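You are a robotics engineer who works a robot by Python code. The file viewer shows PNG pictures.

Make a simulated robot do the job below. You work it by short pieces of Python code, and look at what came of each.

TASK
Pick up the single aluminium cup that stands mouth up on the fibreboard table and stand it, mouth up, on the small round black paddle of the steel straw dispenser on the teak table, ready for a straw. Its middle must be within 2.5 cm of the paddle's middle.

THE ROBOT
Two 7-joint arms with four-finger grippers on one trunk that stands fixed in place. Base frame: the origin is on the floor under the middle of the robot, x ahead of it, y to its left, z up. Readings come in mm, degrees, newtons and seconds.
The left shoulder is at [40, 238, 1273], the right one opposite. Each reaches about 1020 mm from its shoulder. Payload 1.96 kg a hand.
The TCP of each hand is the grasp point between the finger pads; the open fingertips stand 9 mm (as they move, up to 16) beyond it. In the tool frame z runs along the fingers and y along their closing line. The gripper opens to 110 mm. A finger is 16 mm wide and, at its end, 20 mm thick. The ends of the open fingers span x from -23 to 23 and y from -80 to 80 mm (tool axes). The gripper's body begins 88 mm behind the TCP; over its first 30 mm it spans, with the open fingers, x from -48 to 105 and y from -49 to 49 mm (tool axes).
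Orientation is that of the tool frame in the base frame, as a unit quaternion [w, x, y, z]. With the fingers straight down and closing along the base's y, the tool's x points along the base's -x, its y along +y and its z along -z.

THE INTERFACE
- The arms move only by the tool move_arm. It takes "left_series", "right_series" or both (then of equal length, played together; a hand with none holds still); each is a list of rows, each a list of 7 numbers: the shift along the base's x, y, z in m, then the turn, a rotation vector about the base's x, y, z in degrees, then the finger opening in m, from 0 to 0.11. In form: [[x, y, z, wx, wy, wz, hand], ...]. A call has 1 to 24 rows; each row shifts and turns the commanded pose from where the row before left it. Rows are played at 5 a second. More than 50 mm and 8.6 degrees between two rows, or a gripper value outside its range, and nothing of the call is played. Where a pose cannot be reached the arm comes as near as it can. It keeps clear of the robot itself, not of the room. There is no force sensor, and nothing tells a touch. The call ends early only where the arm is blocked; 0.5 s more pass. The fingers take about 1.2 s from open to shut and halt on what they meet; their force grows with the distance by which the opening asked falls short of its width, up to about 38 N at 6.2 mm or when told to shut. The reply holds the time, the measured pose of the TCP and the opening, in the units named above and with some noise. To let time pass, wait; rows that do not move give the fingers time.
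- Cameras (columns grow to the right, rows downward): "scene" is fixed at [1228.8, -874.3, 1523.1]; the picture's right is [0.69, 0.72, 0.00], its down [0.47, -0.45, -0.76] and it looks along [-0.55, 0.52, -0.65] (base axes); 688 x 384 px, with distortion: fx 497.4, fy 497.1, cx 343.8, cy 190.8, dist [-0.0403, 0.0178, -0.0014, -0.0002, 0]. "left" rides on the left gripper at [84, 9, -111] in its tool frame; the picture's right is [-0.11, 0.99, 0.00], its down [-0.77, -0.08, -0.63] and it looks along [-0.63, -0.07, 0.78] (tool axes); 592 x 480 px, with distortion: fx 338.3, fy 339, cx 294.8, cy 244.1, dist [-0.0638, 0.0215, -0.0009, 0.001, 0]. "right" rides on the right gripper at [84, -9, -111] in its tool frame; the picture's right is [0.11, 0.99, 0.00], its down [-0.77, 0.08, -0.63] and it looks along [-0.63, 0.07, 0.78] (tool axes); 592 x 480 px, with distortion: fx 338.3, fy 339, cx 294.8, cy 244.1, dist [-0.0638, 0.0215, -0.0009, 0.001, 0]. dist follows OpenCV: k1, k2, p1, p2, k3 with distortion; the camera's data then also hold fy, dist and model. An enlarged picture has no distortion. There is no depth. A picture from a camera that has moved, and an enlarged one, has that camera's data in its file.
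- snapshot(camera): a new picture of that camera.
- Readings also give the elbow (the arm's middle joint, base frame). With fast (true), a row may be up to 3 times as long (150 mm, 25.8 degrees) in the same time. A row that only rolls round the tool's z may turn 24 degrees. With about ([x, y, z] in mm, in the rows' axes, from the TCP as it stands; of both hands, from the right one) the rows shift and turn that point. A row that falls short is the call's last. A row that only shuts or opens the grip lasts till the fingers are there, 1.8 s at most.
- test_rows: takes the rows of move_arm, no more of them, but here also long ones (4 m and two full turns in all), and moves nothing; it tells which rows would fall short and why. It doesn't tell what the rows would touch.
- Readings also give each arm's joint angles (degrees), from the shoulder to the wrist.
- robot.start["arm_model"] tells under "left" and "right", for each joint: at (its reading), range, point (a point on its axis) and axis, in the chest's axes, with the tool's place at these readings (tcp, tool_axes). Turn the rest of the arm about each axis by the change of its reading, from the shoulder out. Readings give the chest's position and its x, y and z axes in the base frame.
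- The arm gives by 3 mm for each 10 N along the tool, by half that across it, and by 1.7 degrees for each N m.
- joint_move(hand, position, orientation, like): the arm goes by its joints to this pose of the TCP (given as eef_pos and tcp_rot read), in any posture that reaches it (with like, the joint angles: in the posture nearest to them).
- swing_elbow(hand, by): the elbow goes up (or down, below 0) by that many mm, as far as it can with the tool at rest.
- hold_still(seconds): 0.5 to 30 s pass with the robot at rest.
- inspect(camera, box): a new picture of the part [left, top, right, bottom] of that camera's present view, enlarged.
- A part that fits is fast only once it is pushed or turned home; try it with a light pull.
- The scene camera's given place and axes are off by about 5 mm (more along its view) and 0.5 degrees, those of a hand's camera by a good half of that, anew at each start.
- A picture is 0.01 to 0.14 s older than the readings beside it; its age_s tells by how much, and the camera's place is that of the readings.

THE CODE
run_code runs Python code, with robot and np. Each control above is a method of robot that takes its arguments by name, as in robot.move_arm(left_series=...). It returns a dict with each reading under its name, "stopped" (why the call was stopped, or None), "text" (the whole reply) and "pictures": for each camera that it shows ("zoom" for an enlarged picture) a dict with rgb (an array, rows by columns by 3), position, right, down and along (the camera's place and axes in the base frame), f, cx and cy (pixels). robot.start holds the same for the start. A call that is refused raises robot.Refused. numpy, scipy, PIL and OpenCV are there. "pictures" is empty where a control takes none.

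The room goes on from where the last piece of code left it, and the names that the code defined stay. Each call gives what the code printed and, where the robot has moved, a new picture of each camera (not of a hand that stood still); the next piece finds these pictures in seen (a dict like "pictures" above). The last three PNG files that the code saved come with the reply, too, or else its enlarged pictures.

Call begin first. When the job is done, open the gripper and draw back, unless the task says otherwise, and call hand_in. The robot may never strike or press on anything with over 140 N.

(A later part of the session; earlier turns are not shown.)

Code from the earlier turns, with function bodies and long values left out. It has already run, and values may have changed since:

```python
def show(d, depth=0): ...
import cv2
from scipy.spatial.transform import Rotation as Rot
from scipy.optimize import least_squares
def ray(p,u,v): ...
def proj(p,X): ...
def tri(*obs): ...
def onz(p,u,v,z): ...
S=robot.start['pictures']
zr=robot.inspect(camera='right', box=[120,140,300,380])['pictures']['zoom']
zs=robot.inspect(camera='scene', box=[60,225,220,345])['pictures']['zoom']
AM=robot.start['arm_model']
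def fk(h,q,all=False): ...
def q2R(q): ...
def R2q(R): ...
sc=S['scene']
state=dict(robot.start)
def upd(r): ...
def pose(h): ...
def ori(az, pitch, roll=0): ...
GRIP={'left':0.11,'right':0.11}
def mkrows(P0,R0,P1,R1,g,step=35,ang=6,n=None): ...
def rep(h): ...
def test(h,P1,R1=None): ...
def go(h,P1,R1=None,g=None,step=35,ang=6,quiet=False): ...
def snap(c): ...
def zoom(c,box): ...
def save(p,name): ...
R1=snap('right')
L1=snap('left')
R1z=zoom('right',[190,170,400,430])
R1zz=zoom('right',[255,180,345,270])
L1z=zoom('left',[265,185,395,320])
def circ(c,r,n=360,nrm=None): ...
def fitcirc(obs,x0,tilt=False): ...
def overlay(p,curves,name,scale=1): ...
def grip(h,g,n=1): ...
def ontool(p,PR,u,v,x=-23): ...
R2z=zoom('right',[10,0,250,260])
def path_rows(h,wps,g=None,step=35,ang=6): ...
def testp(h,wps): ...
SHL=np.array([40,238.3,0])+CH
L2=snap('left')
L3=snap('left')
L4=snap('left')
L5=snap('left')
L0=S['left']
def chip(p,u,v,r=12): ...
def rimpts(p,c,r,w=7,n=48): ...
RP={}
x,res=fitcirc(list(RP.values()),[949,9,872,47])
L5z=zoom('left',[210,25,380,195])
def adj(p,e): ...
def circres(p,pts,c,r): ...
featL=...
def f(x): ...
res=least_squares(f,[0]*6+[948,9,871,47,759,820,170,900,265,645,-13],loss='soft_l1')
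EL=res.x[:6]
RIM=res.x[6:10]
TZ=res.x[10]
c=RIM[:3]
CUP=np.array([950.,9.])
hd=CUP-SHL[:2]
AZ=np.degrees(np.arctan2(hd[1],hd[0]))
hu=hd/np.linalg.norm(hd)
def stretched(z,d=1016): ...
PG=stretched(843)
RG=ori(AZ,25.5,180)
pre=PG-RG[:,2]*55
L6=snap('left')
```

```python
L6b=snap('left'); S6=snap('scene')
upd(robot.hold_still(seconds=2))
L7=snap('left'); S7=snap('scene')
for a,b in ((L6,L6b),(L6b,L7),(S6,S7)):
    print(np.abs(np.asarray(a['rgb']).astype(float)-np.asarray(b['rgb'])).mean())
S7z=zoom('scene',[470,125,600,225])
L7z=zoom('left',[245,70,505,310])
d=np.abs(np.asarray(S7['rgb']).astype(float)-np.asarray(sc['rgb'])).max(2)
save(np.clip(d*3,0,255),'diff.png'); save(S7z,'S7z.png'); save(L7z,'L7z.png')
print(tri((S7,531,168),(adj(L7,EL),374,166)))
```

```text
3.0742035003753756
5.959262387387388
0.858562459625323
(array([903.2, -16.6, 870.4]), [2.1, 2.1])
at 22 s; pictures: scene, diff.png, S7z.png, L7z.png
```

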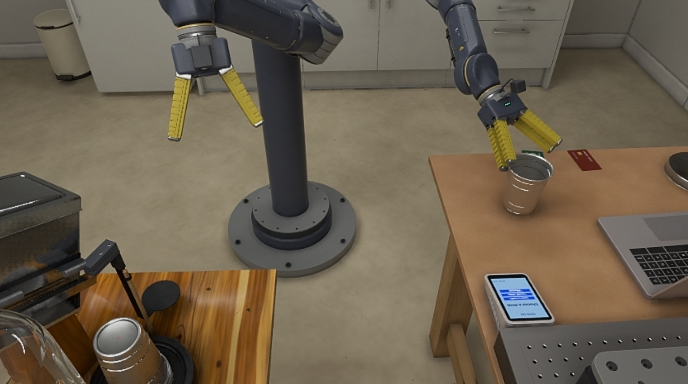

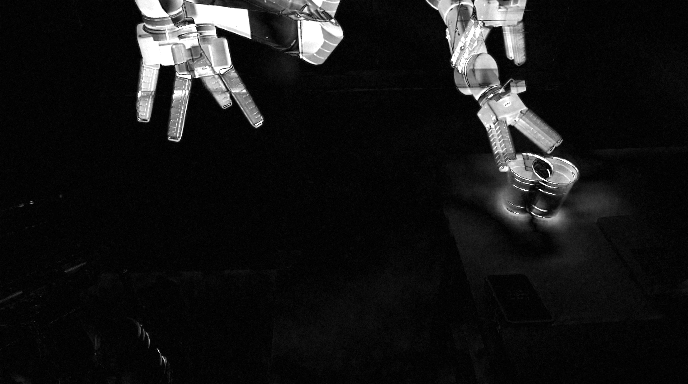

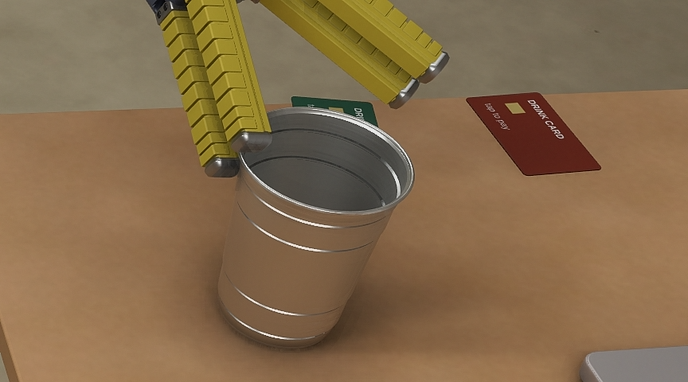

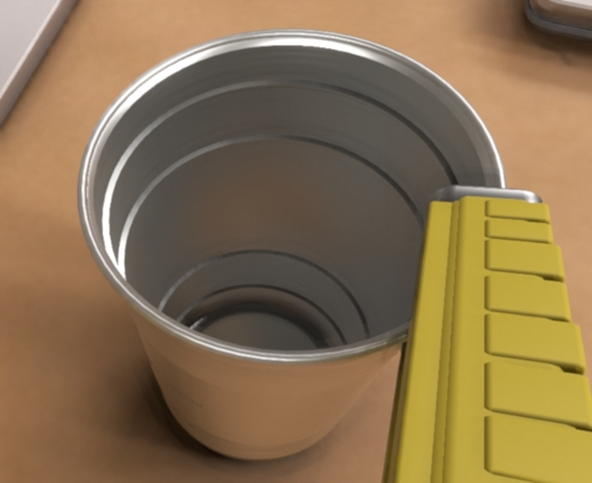

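```python
x,res=fitcirc([(adj(L7z,EL),[(79,190),(300,30),(290,363),(505,180),(140,76),(440,72),(135,305)])],[905,-17,869,47.5]);print(x,res)
P,R=pose('left')
go('left',P-R[:,2]*70+[0,0,10],R,step=15); upd(robot.hold_still(seconds=0.5)); L8=snap('left')
pts=rimpts(adj(L8,EL),[906,-17,869],47.5,w=12); print(len(pts))
def fitxy(p,pts,x0,z=869,r=None):
    f=lambda x: circres(p,pts,[x[0],x[1],z],x[2] if r is None else r)
    res=least_squares(f,x0,loss='soft_l1'); return res.x,res.fun.std()
print(fitxy(adj(L8,EL),pts,[906,-17,47.5]))
```

```text
[817.6  31.8 991.   -0.1] [-0.  0. -0.  0. -0. -0.  0.]
left P [823.   41.2 905.8] az -14.3 pitch 25.4 y-axis [-0.246, -0.969, 0.002] open 110.3 q [55.9, 19.0, -73.2, 77.2, 15.3, -51.9, -99.5] elbow [401.8, 353.0, 1041.5]
48
(array([905.8, -19.5,  47.7]), np.float64(0.39485416615002883))
at 24 s; pictures: scene, left
```

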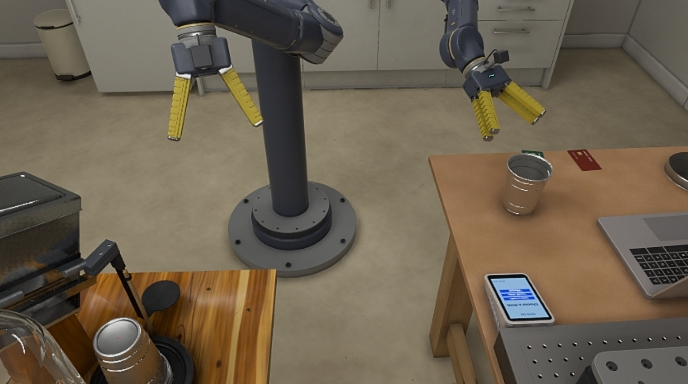

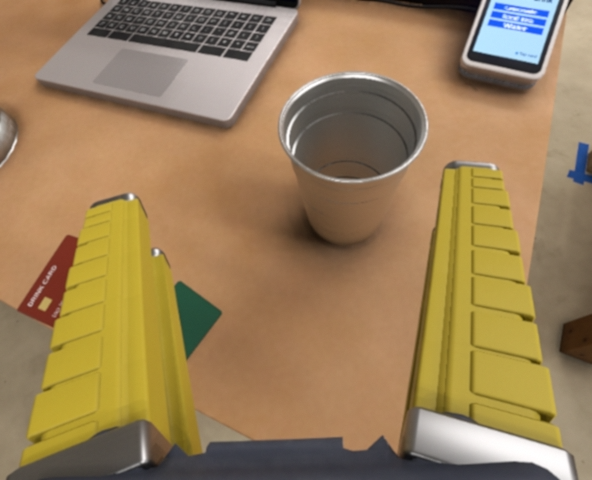

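```python
CUP=np.array([905.8,-19.5])
print('disp bottom corner',tri((zs,156,265),(R1z,212,262),(R2z,110,258)))
print('block corner',tri((R1z,217,155),(R2z,157,100)))
print('rod end',tri((zs,104,156),(R1z,238,418),(R2z,108,448)))
go('left',[720,200,1040],ori(-25,30,180))
Pr=[540,-520,1050]
testp('right',[(Pr,ori(-35,55,-90)),(Pr,ori(-35,55,-180)),([500,-600,1000],ori(-50,30,180))])
go('right',Pr,ori(-35,55,-90),ang=8); R3=snap('right')
go('right',Pr,ori(-35,55,-180),ang=8); R4=snap('right')
save(R3,'R3.png')
```

```text
disp bottom corner (array([ 612.8, -851.2,  876.9]), [4.8, 3.2, 1.8])
block corner (array([ 612. , -862.5,  744.8]), [1.0, 1.0])
rod end (array([ 644.3, -848.3,  985. ]), [5.4, 3.6, 2.0])
left P [ 721.3  198.  1039.8] az -24.3 pitch 29.8 y-axis [-0.413, -0.911, -0.002] open 110.3 q [68.1, 49.7, -78.3, 109.0, 44.2, -50.5, -113.5] elbow [331.5, 556.0, 1161.4]
every row is in reach
right P [ 540.4 -521.7 1049.9] az -34.7 pitch 54.9 y-axis [-0.672, 0.467, -0.575] open 109.7 q [54.5, -12.6, 54.4, 122.2, 92.2, 132.1, -1.1] elbow [407.0, -168.6, 1036.1]
right P [ 540.5 -519.9 1050.5] az -34.9 pitch 54.9 y-axis [-0.575, -0.818, -0.002] open 109.7 q [53.0, -11.7, 52.6, 122.3, 91.9, 134.2, -90.4] elbow [400.4, -175.8, 1025.1]
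at 32 s; pictures: scene, right, left, R3.png
```

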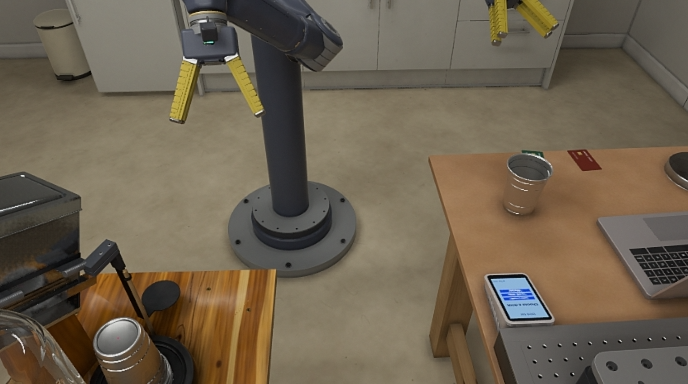

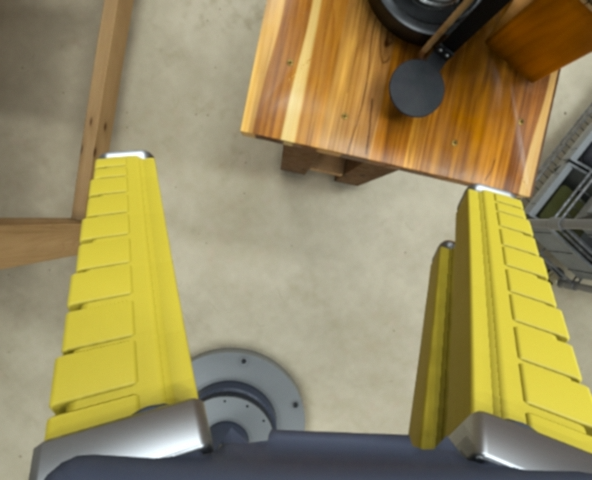

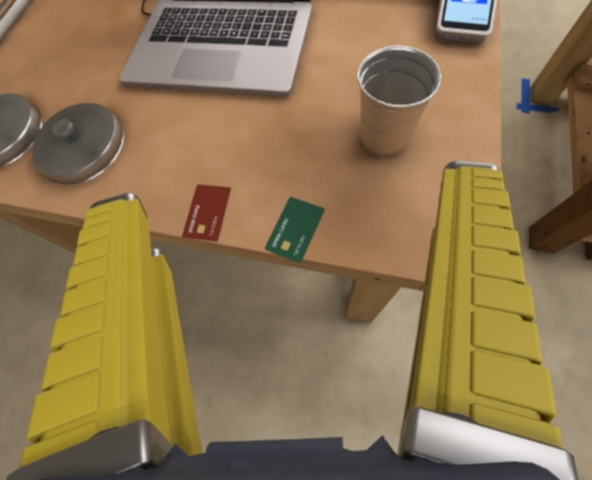

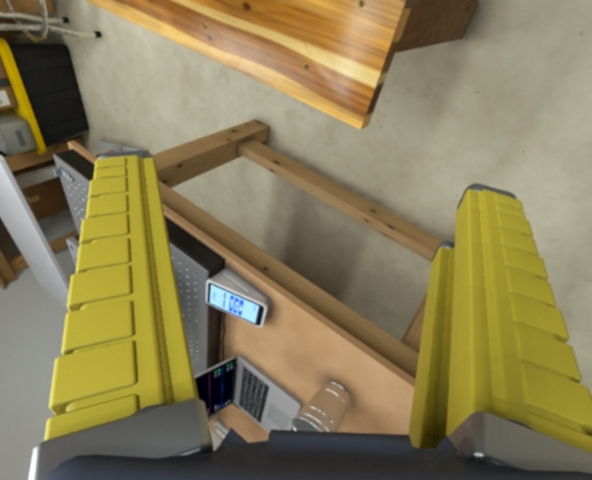

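```python
R4z=zoom('right',[360,0,520,130])
V=[([500,-610,950],ori(-50,10,180)),([575,-590,950],ori(-80,10,180)),([470,-690,950],ori(-22,10,180))]
testp('right',V)
go('right',*V[0]); upd(robot.hold_still(seconds=0.5)); R5=snap('right')
```

```text
right hand would fall short: row 2 (row 2: the arm would meet the robot's body; short by 64.0 mm and 24.0 degrees; another posture of the arm reaches the last pose)
right P [ 499.9 -610.7  949.7] az -50.2 pitch 10.3 y-axis [-0.768, -0.64, 0.001] open 109.7 q [13.4, -9.6, 46.7, 118.1, 156.2, 46.2, -18.3] elbow [162.5, -186.2, 850.9]
at 34 s; pictures: scene, right, 075_zoom.png
```

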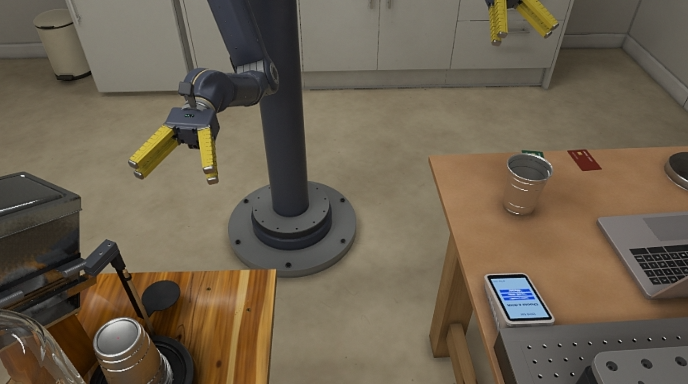

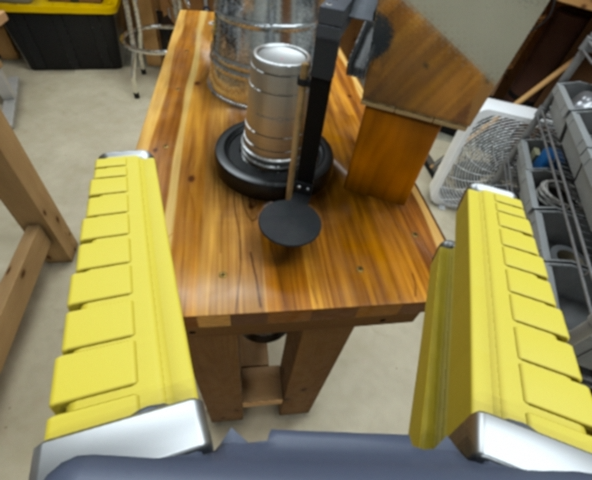

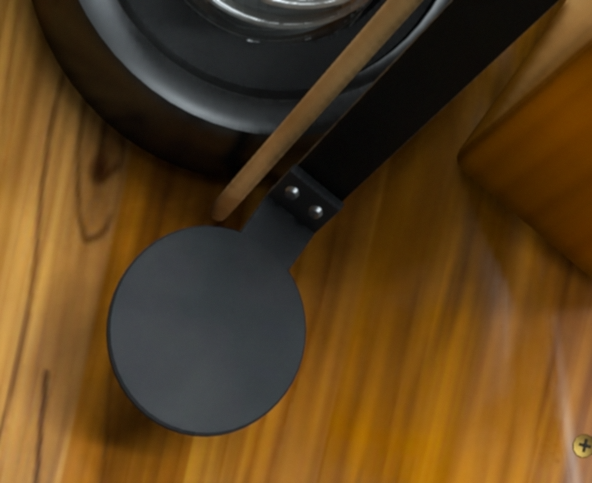

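```python
R5z=zoom('right',[235,160,345,260]); R5y=zoom('right',[220,0,420,260])
V2=([460,-680,950],ori(-25,10,180)); testp('right',[V2])
go('right',*V2); upd(robot.hold_still(seconds=0.5)); R6=snap('right')
```

```text
every row is in reach
right P [ 460.7 -680.6  949.8] az -25.1 pitch 10.0 y-axis [-0.424, -0.906, -0.002] open 109.7 q [-28.3, 42.2, 26.0, 112.6, 164.2, 31.7, 48.6] elbow [-84.6, -544.0, 979.7]
at 36 s; pictures: scene, right, 081_zoom.png, 082_zoom.png
```

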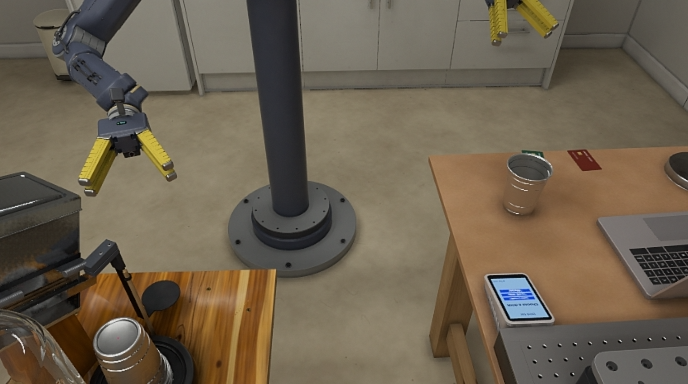

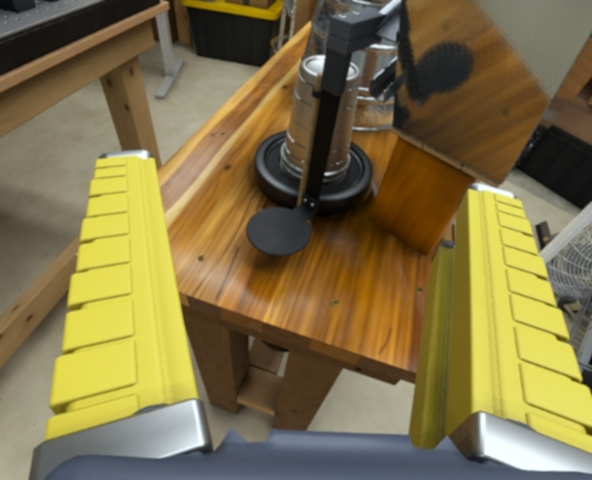

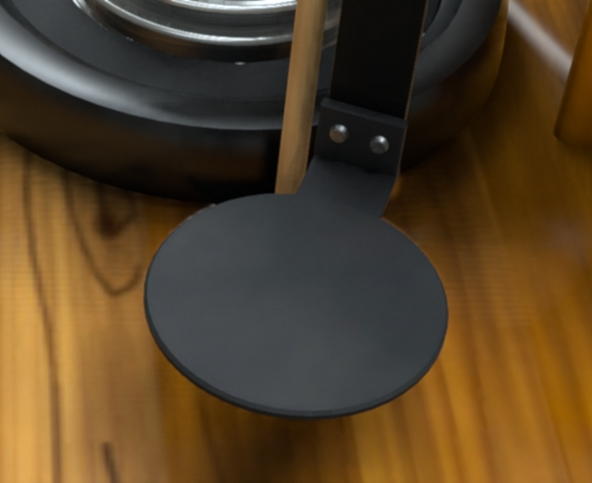

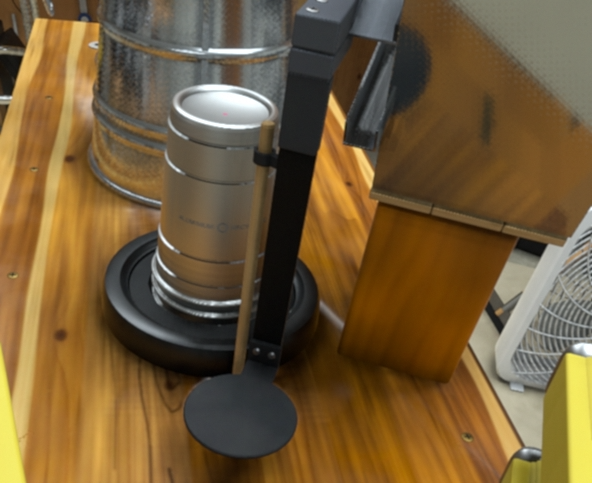

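```python
R6z=zoom('right',[230,165,340,265]); R6y=zoom('right',[230,0,430,260])
S9z=zoom('scene',[95,235,205,335])
```

```text
at 36 s; pictures: 088_zoom.png, 089_zoom.png, 090_zoom.png
```

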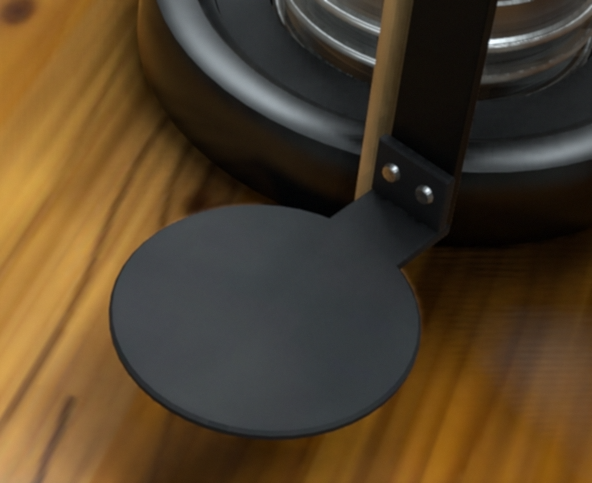

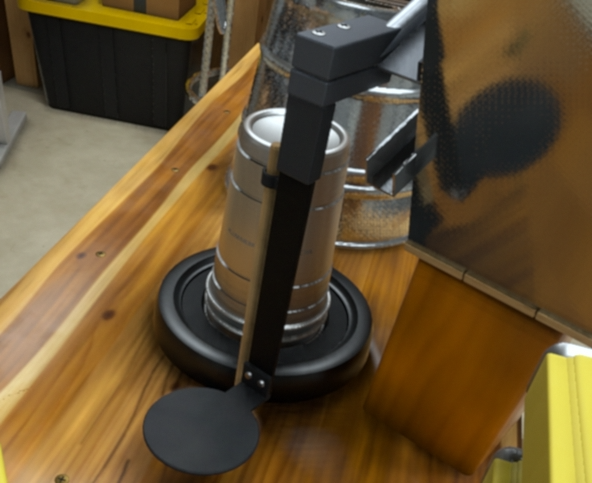

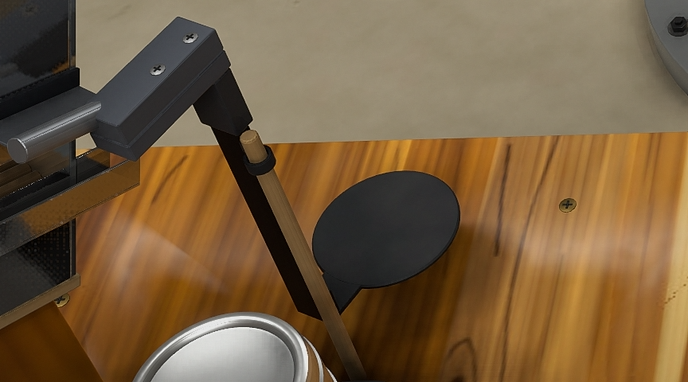

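```python
R0=S['right']
featR={'fA':[(R5z,338,133),(R6z,390,172),(R4z,292,193),(R1zz,262,342)],
'fB':[(R5z,380,146),(R6z,425,195),(R4z,316,213),(R1zz,225,334)],
't1':[(R6y,319,33),(R1z,287,346),(S9z,190,38),(R5y,313,10)],
't2':[(R6y,344,26),(R1z,279,362),(S9z,157,70)],
'rodtop':[(R5y,268,123),(R6y,275,145),(S9z,249,135)],
's1':[(S9z,568,205),(R5,222,274),(R6y,62,479),(R4,344,116),(R1,350,168),(zr,405,90)],
's2':[(R5y,467,436),(R6,335,301),(R4z,584,446),(R1z,196,19),(zr,189,11)],
'corner':[(sc,276.5,269.5),(R0,358,184),(R1,447,123),(R4,241,131),(R3,362,128)],
'nA':[(R5z,296,194),(R6z,331,217),(R4z,240,232),(R1zz,293,286)],
'nB':[(R5z,383,217),(R6z,401,266),(R4z,290,271),(R1zz,218,267)],
'sleeveR':[(R5y,317,154),(R6y,310,183)],
'sleeveL':[(R5y,279,148),(R6y,277,171)],
'dot':[(R5y,226,114),(R1z,332,323),(zs,275,358)],
}
padobs=[(R5z,[(145,293),(448,310),(265,193),(305,410)]),(R6z,[(111,310),(421,323),(250,204),(275,430)]),(R4z,[(111,330),(305,335),(205,226),(205,433)]),(S9z,[(313,243),(458,208),(405,171),(375,285)]),(R1zz,[(162,172),(427,172),(295,66)])]
isS=lambda p: abs(p['position'][0]-1228.8)<0.01
keys=list(featR); X0=[tri(*featR[k])[0] for k in keys]
def circres_t(p,pts,c,r,tl):
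    Rt=Rot.from_rotvec([tl[0],tl[1],0],degrees=True).as_matrix(); q=dict(p)
    q['position']=Rt.T@(np.array(p['position'])-c)
    for k in('right','down','along'): q[k]=Rt.T@np.array(p[k])
    return circres(q,pts,[0,0,0],r)
def f(x):
    e,es=x[:6],x[6:12]; out=list(e[:3]/2.5)+list(e[3:]/0.3)+list(es[:3]/5)+list(es[3:]/0.5)
    A=lambda p: adj(p,es if isS(p) else e)
    for i,k in enumerate(keys):
        X=x[18+3*i:21+3*i]
        for p,u,v in featR[k]: out+=list((proj(A(p),X)[0]-[u,v])/p['f']*340/0.6)
    for p,pts in padobs: out+=list(circres_t(A(p),pts,x[12:15],x[15],x[16:18])/p['f']*340/0.4)
    # left camera's table points tie the scene camera too
    out+=list((proj(adj(sc,es),[645.5,-12.1,750.6])[0]-[429,156])/2)
    return np.array(out)
res=least_squares(f,np.r_[np.zeros(12),597,-730,785,34,0,0,np.concatenate(X0)],loss='soft_l1')
np.set_printoptions(precision=2,suppress=True)
ER,ES=res.x[:6],res.x[6:12]; PAD=res.x[12:18]; print(ER,ES,PAD,res.fun.std())
F={k:res.x[18+3*i:21+3*i] for i,k in enumerate(keys)}
for k,v in F.items(): d=v[:2]-PAD[:2]; print(k,v,'r %.1f az %.0f'%(np.linalg.norm(d),np.degrees(np.arctan2(d[1],d[0]))))
np.set_printoptions(precision=1,suppress=True)
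```

```text
[-8.58  5.49  1.12  0.06  0.38 -0.28] [ 1.32  0.55 -1.95 -0.55  0.01  0.01] [ 601.1  -736.86  783.68   34.25    0.06   -0.05] 10.63530425277029
fA [ 625.33 -777.35  793.06] r 47.2 az -59
fB [ 615.91 -781.95  792.74] r 47.5 az -72
t1 [ 628.16 -784.2   975.34] r 54.5 az -60
t2 [ 634.08 -799.7   976.95] r 71.0 az -62
rodtop [ 642.18 -780.45  925.69] r 59.9 az -47
s1 [ 620.8  -654.62  744.18] r 84.6 az 77
s2 [ 478.7  -718.43  873.72] r 123.8 az 171
corner [ 669.29 -527.48  740.03] r 220.2 az 72
nA [ 624.64 -762.95  782.38] r 35.1 az -48
nB [ 604.87 -771.93  782.84] r 35.3 az -84
sleeveR [ 614.07 -785.63  919.87] r 50.5 az -75
sleeveL [ 630.92 -777.01  918.55] r 50.0 az -53
dot [ 720.44 -839.77  891.16] r 157.6 az -41
at 36 s; pictures: none, as the robot has not moved
```

```python
featR['s2']=[(R5,360,268),(R6,335,301),(R4z,584,446),(R1z,196,19),(zr,189,11)]
X0=[tri(*featR[k])[0] for k in keys]
for k in keys: print(k,tri(*featR[k]))
res=least_squares(f,np.r_[np.zeros(12),597,-730,785,34,0,0,np.concatenate(X0)],loss='soft_l1')
np.set_printoptions(precision=2,suppress=True)
ER,ES=res.x[:6],res.x[6:12]; PAD=res.x[12:18]; print(ER,ES,PAD,res.fun.std())
F={k:res.x[18+3*i:21+3*i] for i,k in enumerate(keys)}
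for k,v in F.items(): d=v[:2]-PAD[:2]; print(k,v,'r %.1f az %.0f'%(np.linalg.norm(d),np.degrees(np.arctan2(d[1],d[0]))))
print(res.fun)
np.set_printoptions(precision=1,suppress=True)
```

```text
fA (array([ 622.4, -777. ,  800.2]), [3.2, 5.2, 3.3, 10.7])
fB (array([ 613.1, -781.5,  799.8]), [3.3, 5.3, 3.2, 10.7])
t1 (array([ 621.3, -780.7,  980.2]), [6.9, 8.7, 1.1, 3.1])
t2 (array([ 630.1, -796.7,  979.6]), [7.9, 8.1, 0.3])
rodtop (array([ 635.4, -780.7,  932.9]), [1.3, 3.2, 4.0])
s1 (array([ 616.8, -653.1,  754. ]), [2.2, 5.0, 8.2, 6.0, 8.4, 8.9])
s2 (array([ 498.9, -737.2,  828.1]), [19.5, 14.9, 56.4, 17.9, 19.4])
corner (array([ 663.2, -526.1,  747.6]), [3.7, 7.8, 5.4, 10.8, 7.9])
nA (array([ 621.9, -763. ,  789.8]), [3.1, 5.4, 2.9, 10.3])
nB (array([ 602.4, -771.7,  790.1]), [3.3, 5.3, 3.1, 10.8])
sleeveR (array([ 609.2, -789.7,  926.4]), [1.4, 1.4])
sleeveL (array([ 626.2, -781.6,  925.1]), [1.2, 1.2])
dot (array([ 714.3, -834.6,  896. ]), [6.5, 6.8, 1.3])
[-6.32  6.   -0.1   0.09  0.11 -0.43] [ 1.12  0.7  -3.79 -0.55  0.03 -0.09] [ 601.35 -737.55  782.77   34.46    0.46   -0.2 ] 10.700810547813083
fA [ 625.76 -778.08  792.33] r 47.3 az -59
fB [ 616.3  -782.75  791.97] r 47.6 az -72
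t1 [ 628.78 -785.31  975.52] r 55.1 az -60
t2 [ 636.14 -801.53  976.82] r 72.8 az -61
rodtop [ 642.53 -781.39  925.6 ] r 60.1 az -47
s1 [ 621.12 -654.95  742.84] r 84.9 az 77
s2 [ 518.74 -771.81  744.15] r 89.4 az -157
corner [ 669.67 -527.34  739.09] r 221.0 az 72
nA [ 625.04 -763.63  781.58] r 35.2 az -48
nB [ 605.24 -772.78  781.9 ] r 35.4 az -84
sleeveR [ 613.9  -786.33  920.03] r 50.4 az -76
sleeveL [ 630.79 -777.6   918.72] r 49.7 az -54
dot [ 721.51 -840.56  890.98] r 158.3 az -41
[  -2.53    2.4    -0.04    0.29    0.35   -1.42    0.22    0.14   -0.76
   -1.09    0.05   -0.18    0.29   -1.22   -0.22    0.81   -0.24   -0.14
   -0.04   -0.15    0.17   -1.52   -0.38    0.92   -0.11   -0.31   -0.24
   -0.43   -0.5     2.88    0.29    0.13   -0.25    0.19    0.5    -2.21
   -0.59    0.65   -0.3     2.09   -0.39   -0.61   -0.21   -1.48    0.29
    1.57    0.64   -0.22    0.46    0.44    0.35   -0.69   -0.64    0.36
    0.82   -0.46   -0.31   -0.28    1.07   -0.24    0.06   -0.86    0.31
    0.65 -116.61   36.55    0.65    1.58   -0.66    0.23   -0.05    0.64
   -0.69    3.35    0.05   -0.27    0.68    0.06    0.78    2.45    0.35
   -1.1    -0.28    1.69    0.3    -0.37    0.73   -0.5     0.09   -0.88
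   -0.39    1.07    0.14   -0.26   -0.     -0.19   -0.01   -1.9    -0.16
    1.57   -0.     -1.55   -0.15    1.42    0.11    0.11   -0.1     0.26
    0.4     0.01    0.94    0.13   -1.58    2.16    0.17    1.22    1.12
   -0.82   -0.47   -0.24   -0.15    0.35   -0.81   -0.03   -0.45   -0.51
   -0.13   -0.57   -1.41    0.2    -0.9 ]
at 36 s; pictures: none, as the robot has not moved
```

```python
featR['s2']=[(R5,360,268),(R6,335,301),(R1z,196,19),(zr,189,11)]
res=least_squares(f,res.x,loss='soft_l1')
ER,ES=res.x[:6],res.x[6:12]; PAD=res.x[12:18]; print(np.round(ER,2).tolist(),np.round(ES,2).tolist(),PAD,res.fun.std())
F={k:res.x[18+3*i:21+3*i] for i,k in enumerate(keys)}
def ik(h,P,R,q0,w=0.02):
    rg=np.array(AM[h]['range'])
    def ff(q):
        p,T=fk(h,q); return np.r_[p-P,Rot.from_matrix(T@R.T).as_rotvec(degrees=True)*4,(q-q0)*w]
    s=least_squares(ff,np.clip(q0,rg[:,0]+.1,rg[:,1]-.1),bounds=(rg[:,0],rg[:,1])); return s.x,np.linalg.norm(s.fun[:6])
AZG=14.2; RGr=ori(AZG,20,180); hg=np.array([np.cos(np.radians(AZG)),np.sin(np.radians(AZG))])
PGr=np.r_[CUP+5*hg,815]
PPL=np.array([602,-736,848]); RPL=ori(-45,20,180)
preG=np.r_[CUP-130*hg,900]
way=[(preG,RGr),(PGr,RGr),(PGr+[-60,-15,90],RGr),(np.array([700,-350,930]),ori(-12,20,180)),(np.array([560,-660,900]),RPL),(PPL,RPL)]
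for q0 in ([50,10,60,80,-20,-50,100],[50,10,60,80,20,-50,100],[50,10,60,80,160,50,-60],[50,20,60,80,-160,50,-60],[40,30,40,80,0,-40,100],[60,0,0,80,0,-40,100]):
    q=np.array(q0,float); print('seed',q0)
    P0,Rr=way[0]; q,e=ik('right',P0,Rr,q); print('  ',q,round(e,1),fk('right',q,True)[2][3])
    for P1,R1_ in way[1:]:
        w=Rot.from_matrix(R1_@Rr.T).as_rotvec()
        for t in np.linspace(0,1,8)[1:]:
            q,e=ik('right',P0+(P1-P0)*t,Rot.from_rotvec(w*t).as_matrix()@Rr,q)
        print('  ',q,round(e,1),fk('right',q,True)[2][3]); P0,Rr=P1,R1_
```

```text
[-6.67, 5.88, -0.26, 0.07, 0.15, -0.41] [1.18, 0.5, -3.8, -0.56, 0.03, -0.08] [ 601.4 -737.5  782.9   34.5    0.4   -0.2] 0.9167602151507751
seed [50, 10, 60, 80, -20, -50, 100]
   [ 23.8 -23.   10.1  86.   18.7 -49.  160.1] 0.0 [235.1 -71.4 911.8]
   [ 49.4 -12.7   0.5  24.1  19.8  -5.6 153.4] 0.0 [ 389.2 -141.8 1017.5]
   [ 34.1 -20.9  10.7  69.2  14.2 -40.5 161.6] 0.0 [299.8 -86.5 947.6]
   [ 20.6 -15.5  27.8 106.9  18.1 -60.3 170.2] 0.0 [ 218.7 -135.3  880.7]
   [ 24.2  -5.3  55.  103.5  11.5 -52.5 172. ] 0.0 [ 239.2 -225.4  877.1]
   [ 26.3   5.1  54.5  82.1  10.8 -38.6 169.5] 0.0 [ 251.5 -305.3  889. ]
seed [50, 10, 60, 80, 20, -50, 100]
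   [ 23.8 -23.   10.1  86.   18.7 -49.  160.1] 0.0 [235.1 -71.4 911.8]
   [ 49.4 -12.7   0.5  24.1  19.8  -5.6 153.4] 0.0 [ 389.2 -141.8 1017.5]
   [ 34.1 -20.9  10.7  69.2  14.2 -40.5 161.6] 0.0 [299.8 -86.5 947.6]
   [ 20.6 -15.5  27.8 106.9  18.1 -60.3 170.2] 0.0 [ 218.7 -135.3  880.7]
   [ 24.2  -5.3  55.  103.5  11.5 -52.5 172. ] 0.0 [ 239.2 -225.4  877.1]
   [ 26.3   5.1  54.5  82.1  10.8 -38.6 169.5] 0.0 [ 251.5 -305.3  889. ]
seed [50, 10, 60, 80, 160, 50, -60]
   [ 27.3   2.7 -25.2  86.  164.   48.1   5.3] 0.1 [ 269.2 -246.   893.6]
   [ 50.   -9.  -19.7  24.  158.2   5.7  29.5] 0.0 [ 393.5 -158.6 1017.6]
   [ 43.    8.3 -44.8  69.2 164.   41.2  31.4] 0.0 [ 357.9 -279.4  966.6]
   [ 20.9  34.7 -28.6 106.9 149.7  68.4  36.1] 0.0 [ 200.4 -477.6  935.5]
   [ -0.9  47.9  -5.3 103.5 142.5  73.5  53.2] 0.0 [  68.2 -565.3  974.1]
   [  6.8  45.7  -6.3  82.1 147.   53.4  60.1] 0.0 [ 109.5 -553.1  967.9]
seed [50, 20, 60, 80, -160, 50, -60]
   [  23.2  -23.    15.4   82.1 -164.    41.9  -64.4] 37.6 [231.1 -74.1 908.5]
   [  50.3  -16.9   23.7   24.1 -142.4    8.9  -74.7] 0.1 [ 388.  -123.3 1023.7]
   [  34.7  -23.    20.1   65.2 -164.    34.6  -64.6] 32.2 [299.9 -76.5 952.6]
   [  23.7  -23.    44.1  102.1 -164.    50.6  -73.7] 50.0 [229.2 -87.2 901.8]
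   [  64.5  -12.9  110.9  100.2 -164.    54.7 -119.6] 31.6 [ 430.2 -170.2 1073.8]
   [  55.6   -2.2  101.2   79.9 -164.    44.3 -107.8] 17.8 [ 402.3 -254.6 1017.8]
seed [40, 30, 40, 80, 0, -40, 100]
   [ 23.8 -23.   10.1  86.   18.7 -49.  160.1] 0.0 [235.1 -71.4 911.8]
   [ 49.4 -12.7   0.5  24.1  19.8  -5.6 153.4] 0.0 [ 389.2 -141.8 1017.5]
   [ 34.1 -20.9  10.7  69.2  14.2 -40.5 161.6] 0.0 [299.8 -86.5 947.6]
   [ 20.6 -15.5  27.8 106.9  18.1 -60.3 170.2] 0.0 [ 218.7 -135.3  880.7]
   [ 24.2  -5.3  55.  103.5  11.5 -52.5 172. ] 0.0 [ 239.2 -225.4  877.1]
   [ 26.3   5.1  54.5  82.1  10.8 -38.6 169.5] 0.0 [ 251.5 -305.3  889. ]
seed [60, 0, 0, 80, 0, -40, 100]
   [ 23.8 -23.   10.1  86.   18.7 -49.  160.1] 0.0 [235.1 -71.4 911.8]
   [ 49.4 -12.7   0.5  24.1  19.8  -5.6 153.4] 0.0 [ 389.2 -141.8 1017.5]
   [ 34.1 -20.9  10.7  69.2  14.2 -40.5 161.6] 0.0 [299.8 -86.5 947.6]
   [ 20.6 -15.5  27.8 106.9  18.1 -60.3 170.2] 0.0 [ 218.7 -135.3  880.7]
   [ 24.2  -5.3  55.  103.5  11.5 -52.5 172. ] 0.0 [ 239.2 -225.4  877.1]
   [ 26.3   5.1  54.5  82.1  10.8 -38.6 169.5] 0.0 [ 251.5 -305.3  889. ]
at 36 s; pictures: none, as the robot has not moved
```

```python
for q0 in ([58,15,-75,70,10,-40,-102],[45,15,-60,70,0,-40,-102]):
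    q=np.array(q0,float); print('seed',q0)
    P0,Rr=way[0]; q,e=ik('right',P0,Rr,q); print('  ',q,round(e,1),fk('right',q,True)[2][3])
    for P1,R1_ in way[1:]:
        w=Rot.from_matrix(R1_@Rr.T).as_rotvec()
        for t in np.linspace(0,1,8)[1:]:
            q,e=ik('right',P0+(P1-P0)*t,Rot.from_rotvec(w*t).as_matrix()@Rr,q)
        print('  ',q,round(e,1),fk('right',q,True)[2][3]); P0,Rr=P1,R1_
Pmid=np.array([640,-380,1060.]); Rmid=ori(-10,20,180)
testp('right',[(Pmid,Rmid)])
qm,e=ik('right',Pmid,Rmid,np.array([50,40,-75,110,10,-60,-102.])); print(qm,e,fk('right',qm,True)[2][3])
go('right',Pmid,Rmid)
```

```text
seed [58, 15, -75, 70, 10, -40, -102]
   [ 48.6  22.2 -69.5  86.    3.9 -53.7 -95. ] 0.0 [ 363.5 -377.5 1003.2]
   [ 55.5  -2.9 -64.4  24.1 -38.5 -13.2 -79. ] 0.0 [ 411.  -186.5 1035.9]
   [ 56.2  15.9 -74.   69.2   3.7 -43.8 -94.5] 0.0 [ 405.7 -329.8 1039.3]
   [ 38.   48.1 -58.8 106.9   8.7 -74.3 -78.3] 0.0 [ 248.1 -549.5 1034.4]
   [ 19.2  69.2 -48.  103.5  11.5 -83.1 -51.1] 0.0 [ 120.2 -643.8 1110.5]
   [ 24.5  64.3 -51.4  82.1   1.9 -63.1 -55.1] 0.0 [ 147.9 -626.4 1086.1]
seed [45, 15, -60, 70, 0, -40, -102]
   [  43.5   20.   -60.6   86.     4.2  -52.3 -104.6] 0.0 [ 344.5 -363.1  975.6]
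   [ 53.5  -4.2 -51.8  24.1 -39.3 -10.9 -92.1] 0.1 [ 405.4 -180.8 1028.5]
   [  51.2   14.1  -63.8   69.2    4.   -42.9 -105.5] 0.0 [ 389.3 -317.8 1011.5]
   [ 29.5  43.5 -45.3 106.9   7.8 -71.9 -89.4] 0.0 [ 226.3 -526.6  991.6]
   [  6.2  62.1 -26.7 103.5   8.1 -79.8 -63.9] 0.0 [  93.  -623.  1057.5]
   [ 14.3  58.8 -32.1  82.1  -1.  -60.  -67.3] 0.0 [ 127.2 -608.4 1043.8]
every row is in reach
[ 47.7  62.4 -60.6 126.   26.4 -83.8 -76.8] 0.008136813258008165 [ 221.1 -617.9 1130.4]
right P [ 641.3 -380.2 1060.9] az -10.0 pitch 19.9 y-axis [-0.172, -0.985, 0.003] open 109.7 q [25.5, 49.5, -27.5, 125.9, 159.2, 85.1, 30.7] elbow [194.3, -566.0, 1014.6]
at 39 s; pictures: scene, right
```

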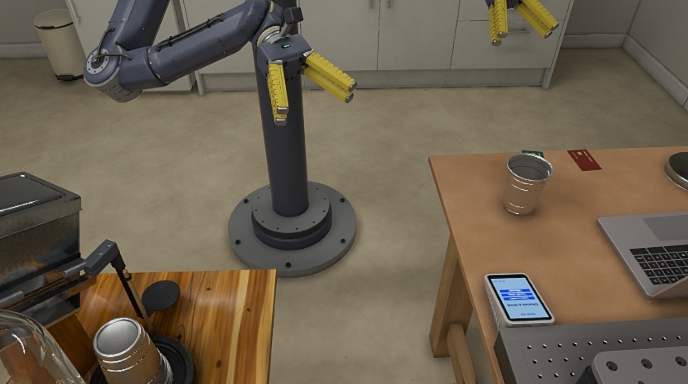

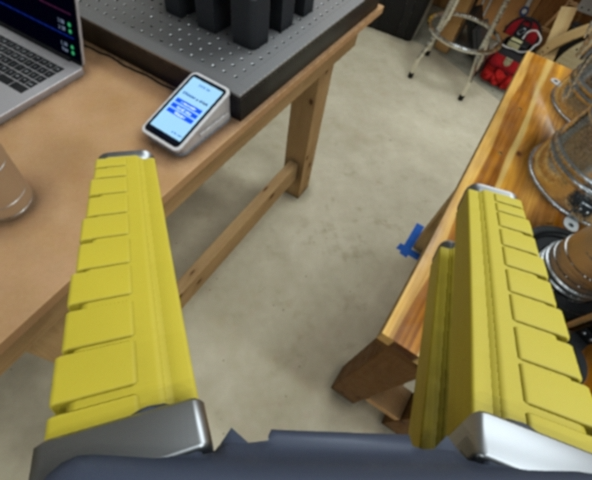

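```python
try:
    r=upd(robot.joint_move(hand='right',position=Pmid.tolist(),orientation=R2q(Rmid),like=[float(v) for v in qm])); print(r['stopped']); rep('right')
    ok=True
except robot.Refused as e: print('refused',e); ok=False
if ok:
    testp('right',way)
    go('right',[740,-110,960],RGr)
    go('right',preG,RGr,step=20); upd(robot.hold_still(seconds=0.5)); R7=snap('right')
    pts=rimpts(adj(R7,ER),[906,-19.5,869],47.5,w=14); print(len(pts),fitxy(adj(R7,ER),pts,[906,-17,47.5]))
```

```text
None
right P [ 641. -380. 1061.] az -9.9 pitch 20.0 y-axis [-0.171, -0.985, 0.004] open 109.7 q [46.2, 62.2, -58.6, 126.0, 26.7, -83.6, -78.3] elbow [219.6, -615.6, 1123.7]
every row is in reach
right P [ 738.9 -110.1  959.2] az 14.2 pitch 19.9 y-axis [0.245, -0.97, -0.0] open 109.7 q [51.9, 33.5, -71.9, 102.3, 12.3, -61.9, -91.9] elbow [349.8, -456.7, 1042.4]
right P [780.6 -52.2 900. ] az 14.3 pitch 19.9 y-axis [0.246, -0.969, -0.002] open 109.7 q [51.0, 23.1, -73.5, 86.0, 3.8, -54.2, -90.8] elbow [372.4, -382.3, 1014.6]
25 (array([904.5, -20. ,  47.9]), np.float64(0.41931299366655683))
at 48 s; pictures: scene, right
```

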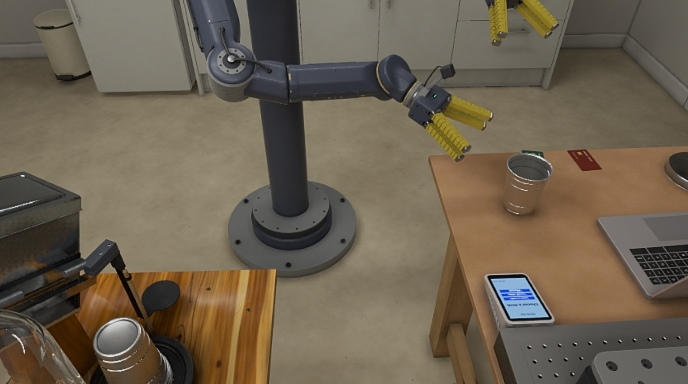

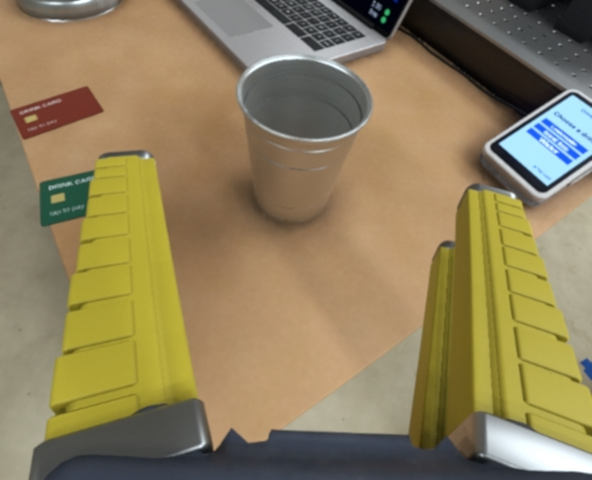

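```python
CUP=np.array([905.,-19.8]); PGr=np.r_[CUP+5*hg,815]
go('right',np.r_[CUP-75*hg,830],RGr,step=15); upd(robot.hold_still(seconds=0.5)); R8=snap('right')
pts=rimpts(adj(R8,ER),[905,-20,869],47.5,w=14); print(len(pts),fitxy(adj(R8,ER),pts,[906,-17,47.5]) if len(pts)>5 else '')
overlay(adj(R8,ER),[circ([*CUP,869],47.5,60),circ([*CUP,750],29,40)],'a.png')
```

```text
right P [831.7 -39.7 828.8] az 14.2 pitch 20.0 y-axis [0.245, -0.97, -0.001] open 109.7 q [50.6, 14.5, -74.2, 63.6, -9.4, -38.3, -87.3] elbow [382.7, -318.0, 1001.4]
25 (array([905.5, -18.9,  48.4]), np.float64(0.6867080104310518))
at 50 s; pictures: scene, right, a.png
```

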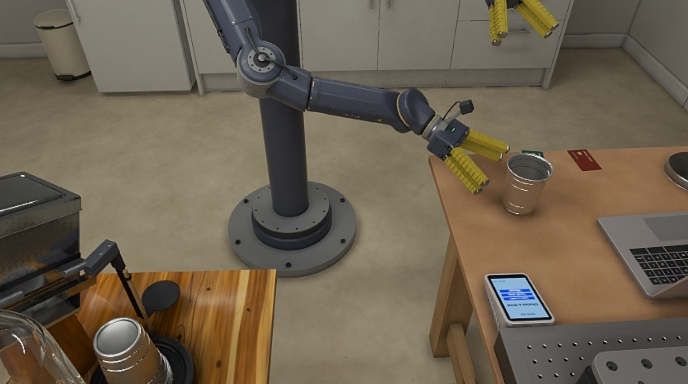

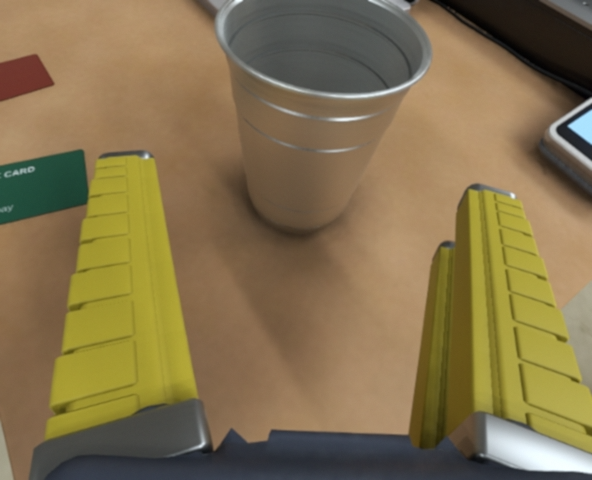

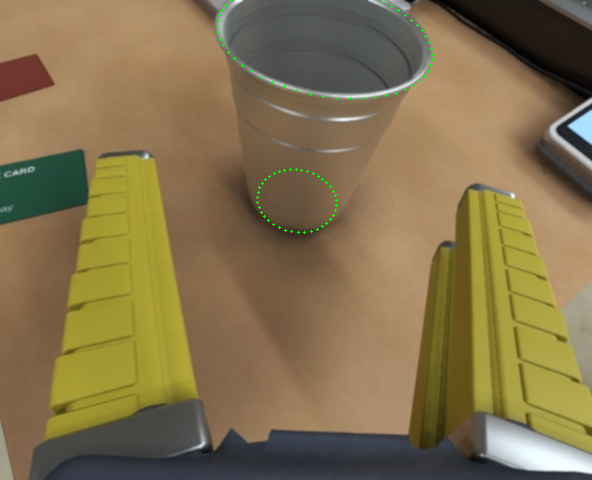

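```python
CUP=np.array([905.3,-19.4]); PGr=np.r_[CUP+5*hg,815]; print(PGr)
go('right',PGr,RGr,step=10); upd(robot.hold_still(seconds=0.5)); rep('right'); R9=snap('right')
z=zoom('scene',[440,115,600,225]); zz=zoom('left',[300,20,480,200])
```

```text
[910.1 -18.2 815. ]
right P [909.3 -17.1 816.8] az 14.2 pitch 20.0 y-axis [0.245, -0.97, -0.001] open 109.7 q [56.2, -1.9, -69.5, 25.7, -34.4, -14.9, -77.1] elbow [411.3, -191.2, 1038.2]
right P [909.1 -15.8 817.1] az 14.2 pitch 20.0 y-axis [0.245, -0.97, -0.001] open 109.7 q [56.2, -2.0, -69.5, 25.7, -34.3, -15.0, -77.1] elbow [413.7, -192.7, 1037.4]
at 53 s; pictures: scene, right, 108_zoom.png, 109_zoom.png
```

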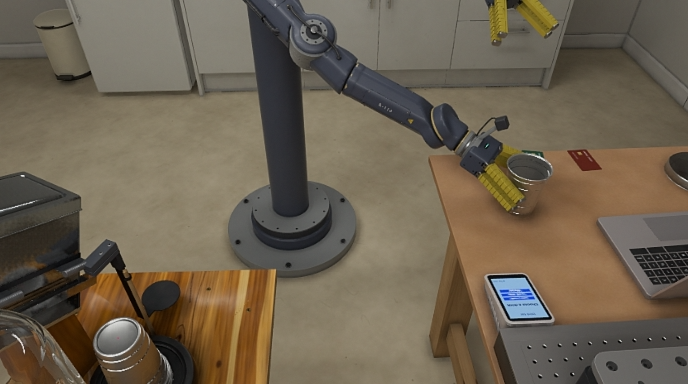

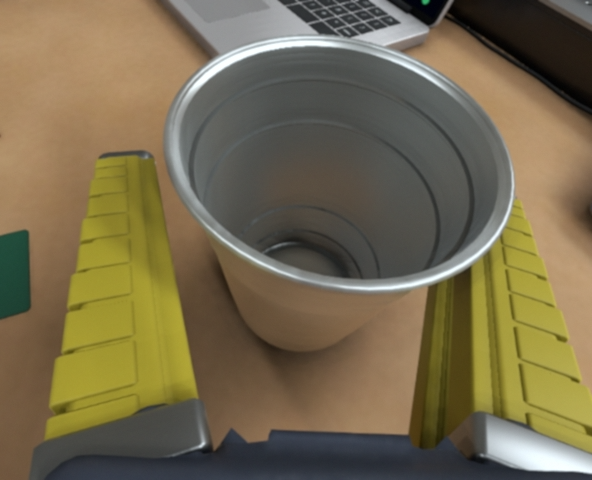

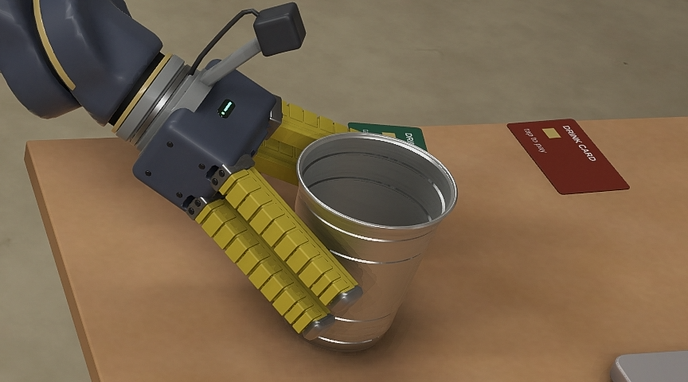

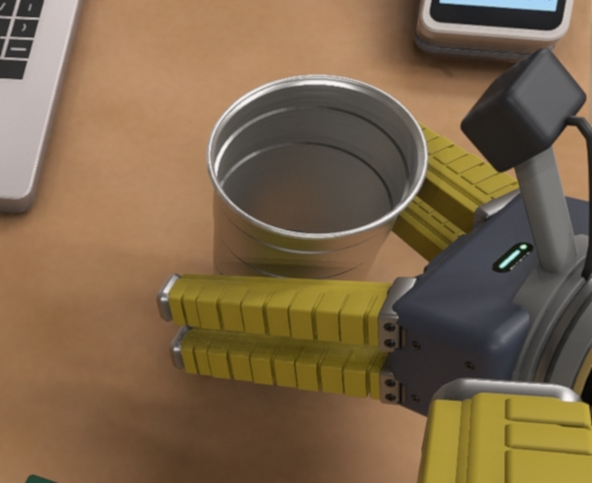

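```python
def toolcam(p,h='right'):
    # camera in tool frame (nominal mount + fitted error)
    q=dict(p); s=1 if h=='right' else -1
    P,R=TC[h]; q['position']=P; q['right'],q['down'],q['along']=R.T; return adj(q,ER if h=='right' else EL)
TC={}
for h in('right','left'):
    Rr=q2R(robot.start[h+'_tcp_rot']); p=S[h]
    TC[h]=(Rr.T@(p['position']-np.array(robot.start[h+'_eef_pos'])),Rr.T@np.array([p['right'],p['down'],p['along']]).T); print(TC[h][0],np.round(TC[h][1],3).tolist())
def tcp_from_pic(p,h='right'):
    B=np.array([p['right'],p['down'],p['along']]).T; R=B@TC[h][1].T; return np.array(p['position'])-R@TC[h][0],R
pts9=rimpts(adj(R9,ER),[905.3,-19.4,869],47.5,w=16,n=72); print(len(pts9))
pts9=np.array([q for q in pts9 if not(q[0]>420 and q[1]>190) and not (200<q[0]<460 and q[1]<90)])
pts9=np.r_[pts9,[[305,35]]]
for z in (866,869,872):
    x,s=fitxy(adj(R9,ER),pts9,[905,-19,47.5],z=z); P,R=tcp_from_pic(R9); print(z,x,s,'lateral',(np.r_[x[:2],z]-P)@R[:,1],'fwd',(x[:2]-P[:2])@hg,P)
# finger tips in the picture against the model
tc=toolcam(R9); print(proj(tc,[[23,-62,4],[23,62,4],[23,-80,-2],[23,80,-2]]))
```

```text
[  84.1   -8.7 -110. ] [[0.107, -0.77, -0.628], [0.994, 0.082, 0.068], [-0.001, -0.632, 0.775]]
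[  83.1    9.3 -111.3] [[-0.105, -0.771, -0.628], [0.995, -0.083, -0.065], [-0.001, -0.631, 0.776]]
52
866 [907.5 -19.9  49.5] 0.5585882262421153 lateral 3.1106810753160996 fwd -3.154455905016564 [909.8 -16.1 815.8]
869 [903.7 -19.9  47.1] 0.5585882267745094 lateral 2.2540102965233464 fwd -6.836821729637301 [909.8 -16.1 815.8]
872 [900.  -20.   44.7] 0.5585882255367167 lateral 1.3973395233461499 fwd -10.519187483179886 [909.8 -16.1 815.8]
[[151.7 147.8]
 [471.7 182.3]
 [ 95.6 149.9]
 [520.9 195. ]]
at 53 s; pictures: none, as the robot has not moved
```

```python
upd(robot.move_arm(right_series=[[0.0005,-0.0022,0,0,0,0,0.11]])); rep('right')
prev=None
for g in (0.098,0.092,0.0885,0.085,0.0815,0.078,0.0745):
    GRIP['right']=g
    upd(robot.move_arm(right_series=[[0,0,0,0,0,0,g]]*2)); o=state['right_opening']; print(g,o,round(o-g*1000,1))
    if o-g*1000>2.0: break
R10=snap('right'); z=zoom('scene',[440,115,600,225]); zz=zoom('left',[300,20,480,200])
```

```text
right P [910.9 -17.7 816.7] az 14.2 pitch 20.0 y-axis [0.245, -0.97, -0.001] open 109.7 q [56.3, -1.9, -69.4, 25.5, -34.7, -14.7, -76.9] elbow [411.3, -192.8, 1039.0]
0.098 98.3 0.3
0.092 92.8 0.8
0.0885 89.0 0.5
0.085 85.8 0.8
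0.0815 82.7 1.2
0.078 80.5 2.5
at 59 s; pictures: scene, right, 119_zoom.png, 120_zoom.png
```

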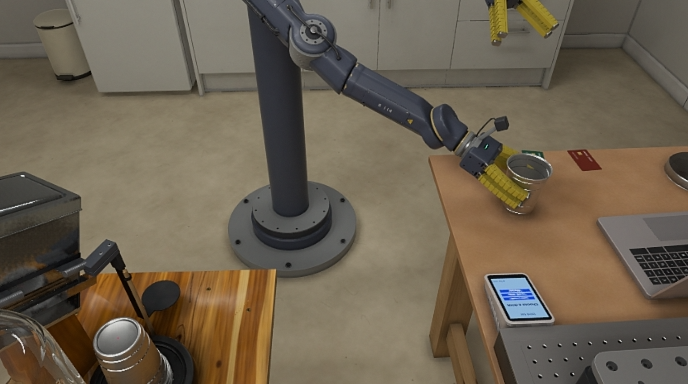

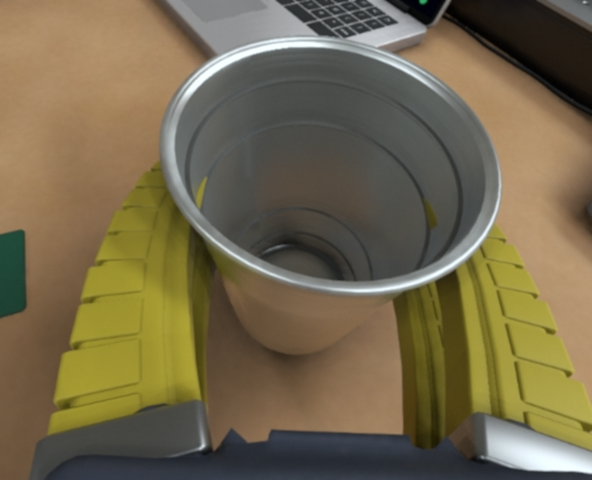

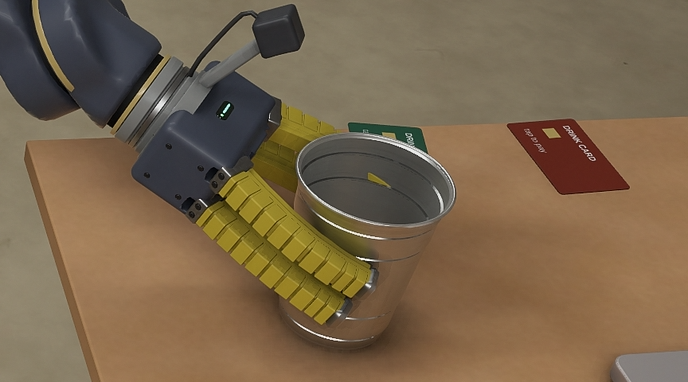

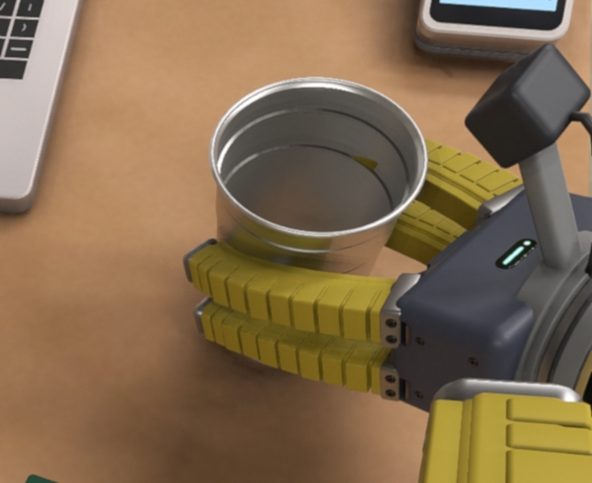

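```python
Pg=np.mean([tcp_from_pic(snap('right'))[0] for _ in range(4)],0); Rg=pose('right')[1]; print('grasp TCP',Pg)
upd(robot.move_arm(right_series=[[0,0,0.005,0,0,0,GRIP['right']]]*2+[[-0.002,-0.0005,0.01,0,0,0,GRIP['right']]]*3)); rep('right')
upd(robot.hold_still(seconds=0.5))
R11=snap('right'); z=zoom('scene',[440,105,600,225]); zz=zoom('left',[300,10,480,190])
```

```text
grasp TCP [909.8 -19.1 816.8]
right P [905.  -20.4 856.4] az 14.1 pitch 20.0 y-axis [0.243, -0.97, -0.002] open 80.5 q [58.3, 5.5, -76.5, 42.7, -9.5, -26.2, -88.7] elbow [421.2, -248.5, 1046.4]
at 61 s; pictures: scene, right, 129_zoom.png, 130_zoom.png
```

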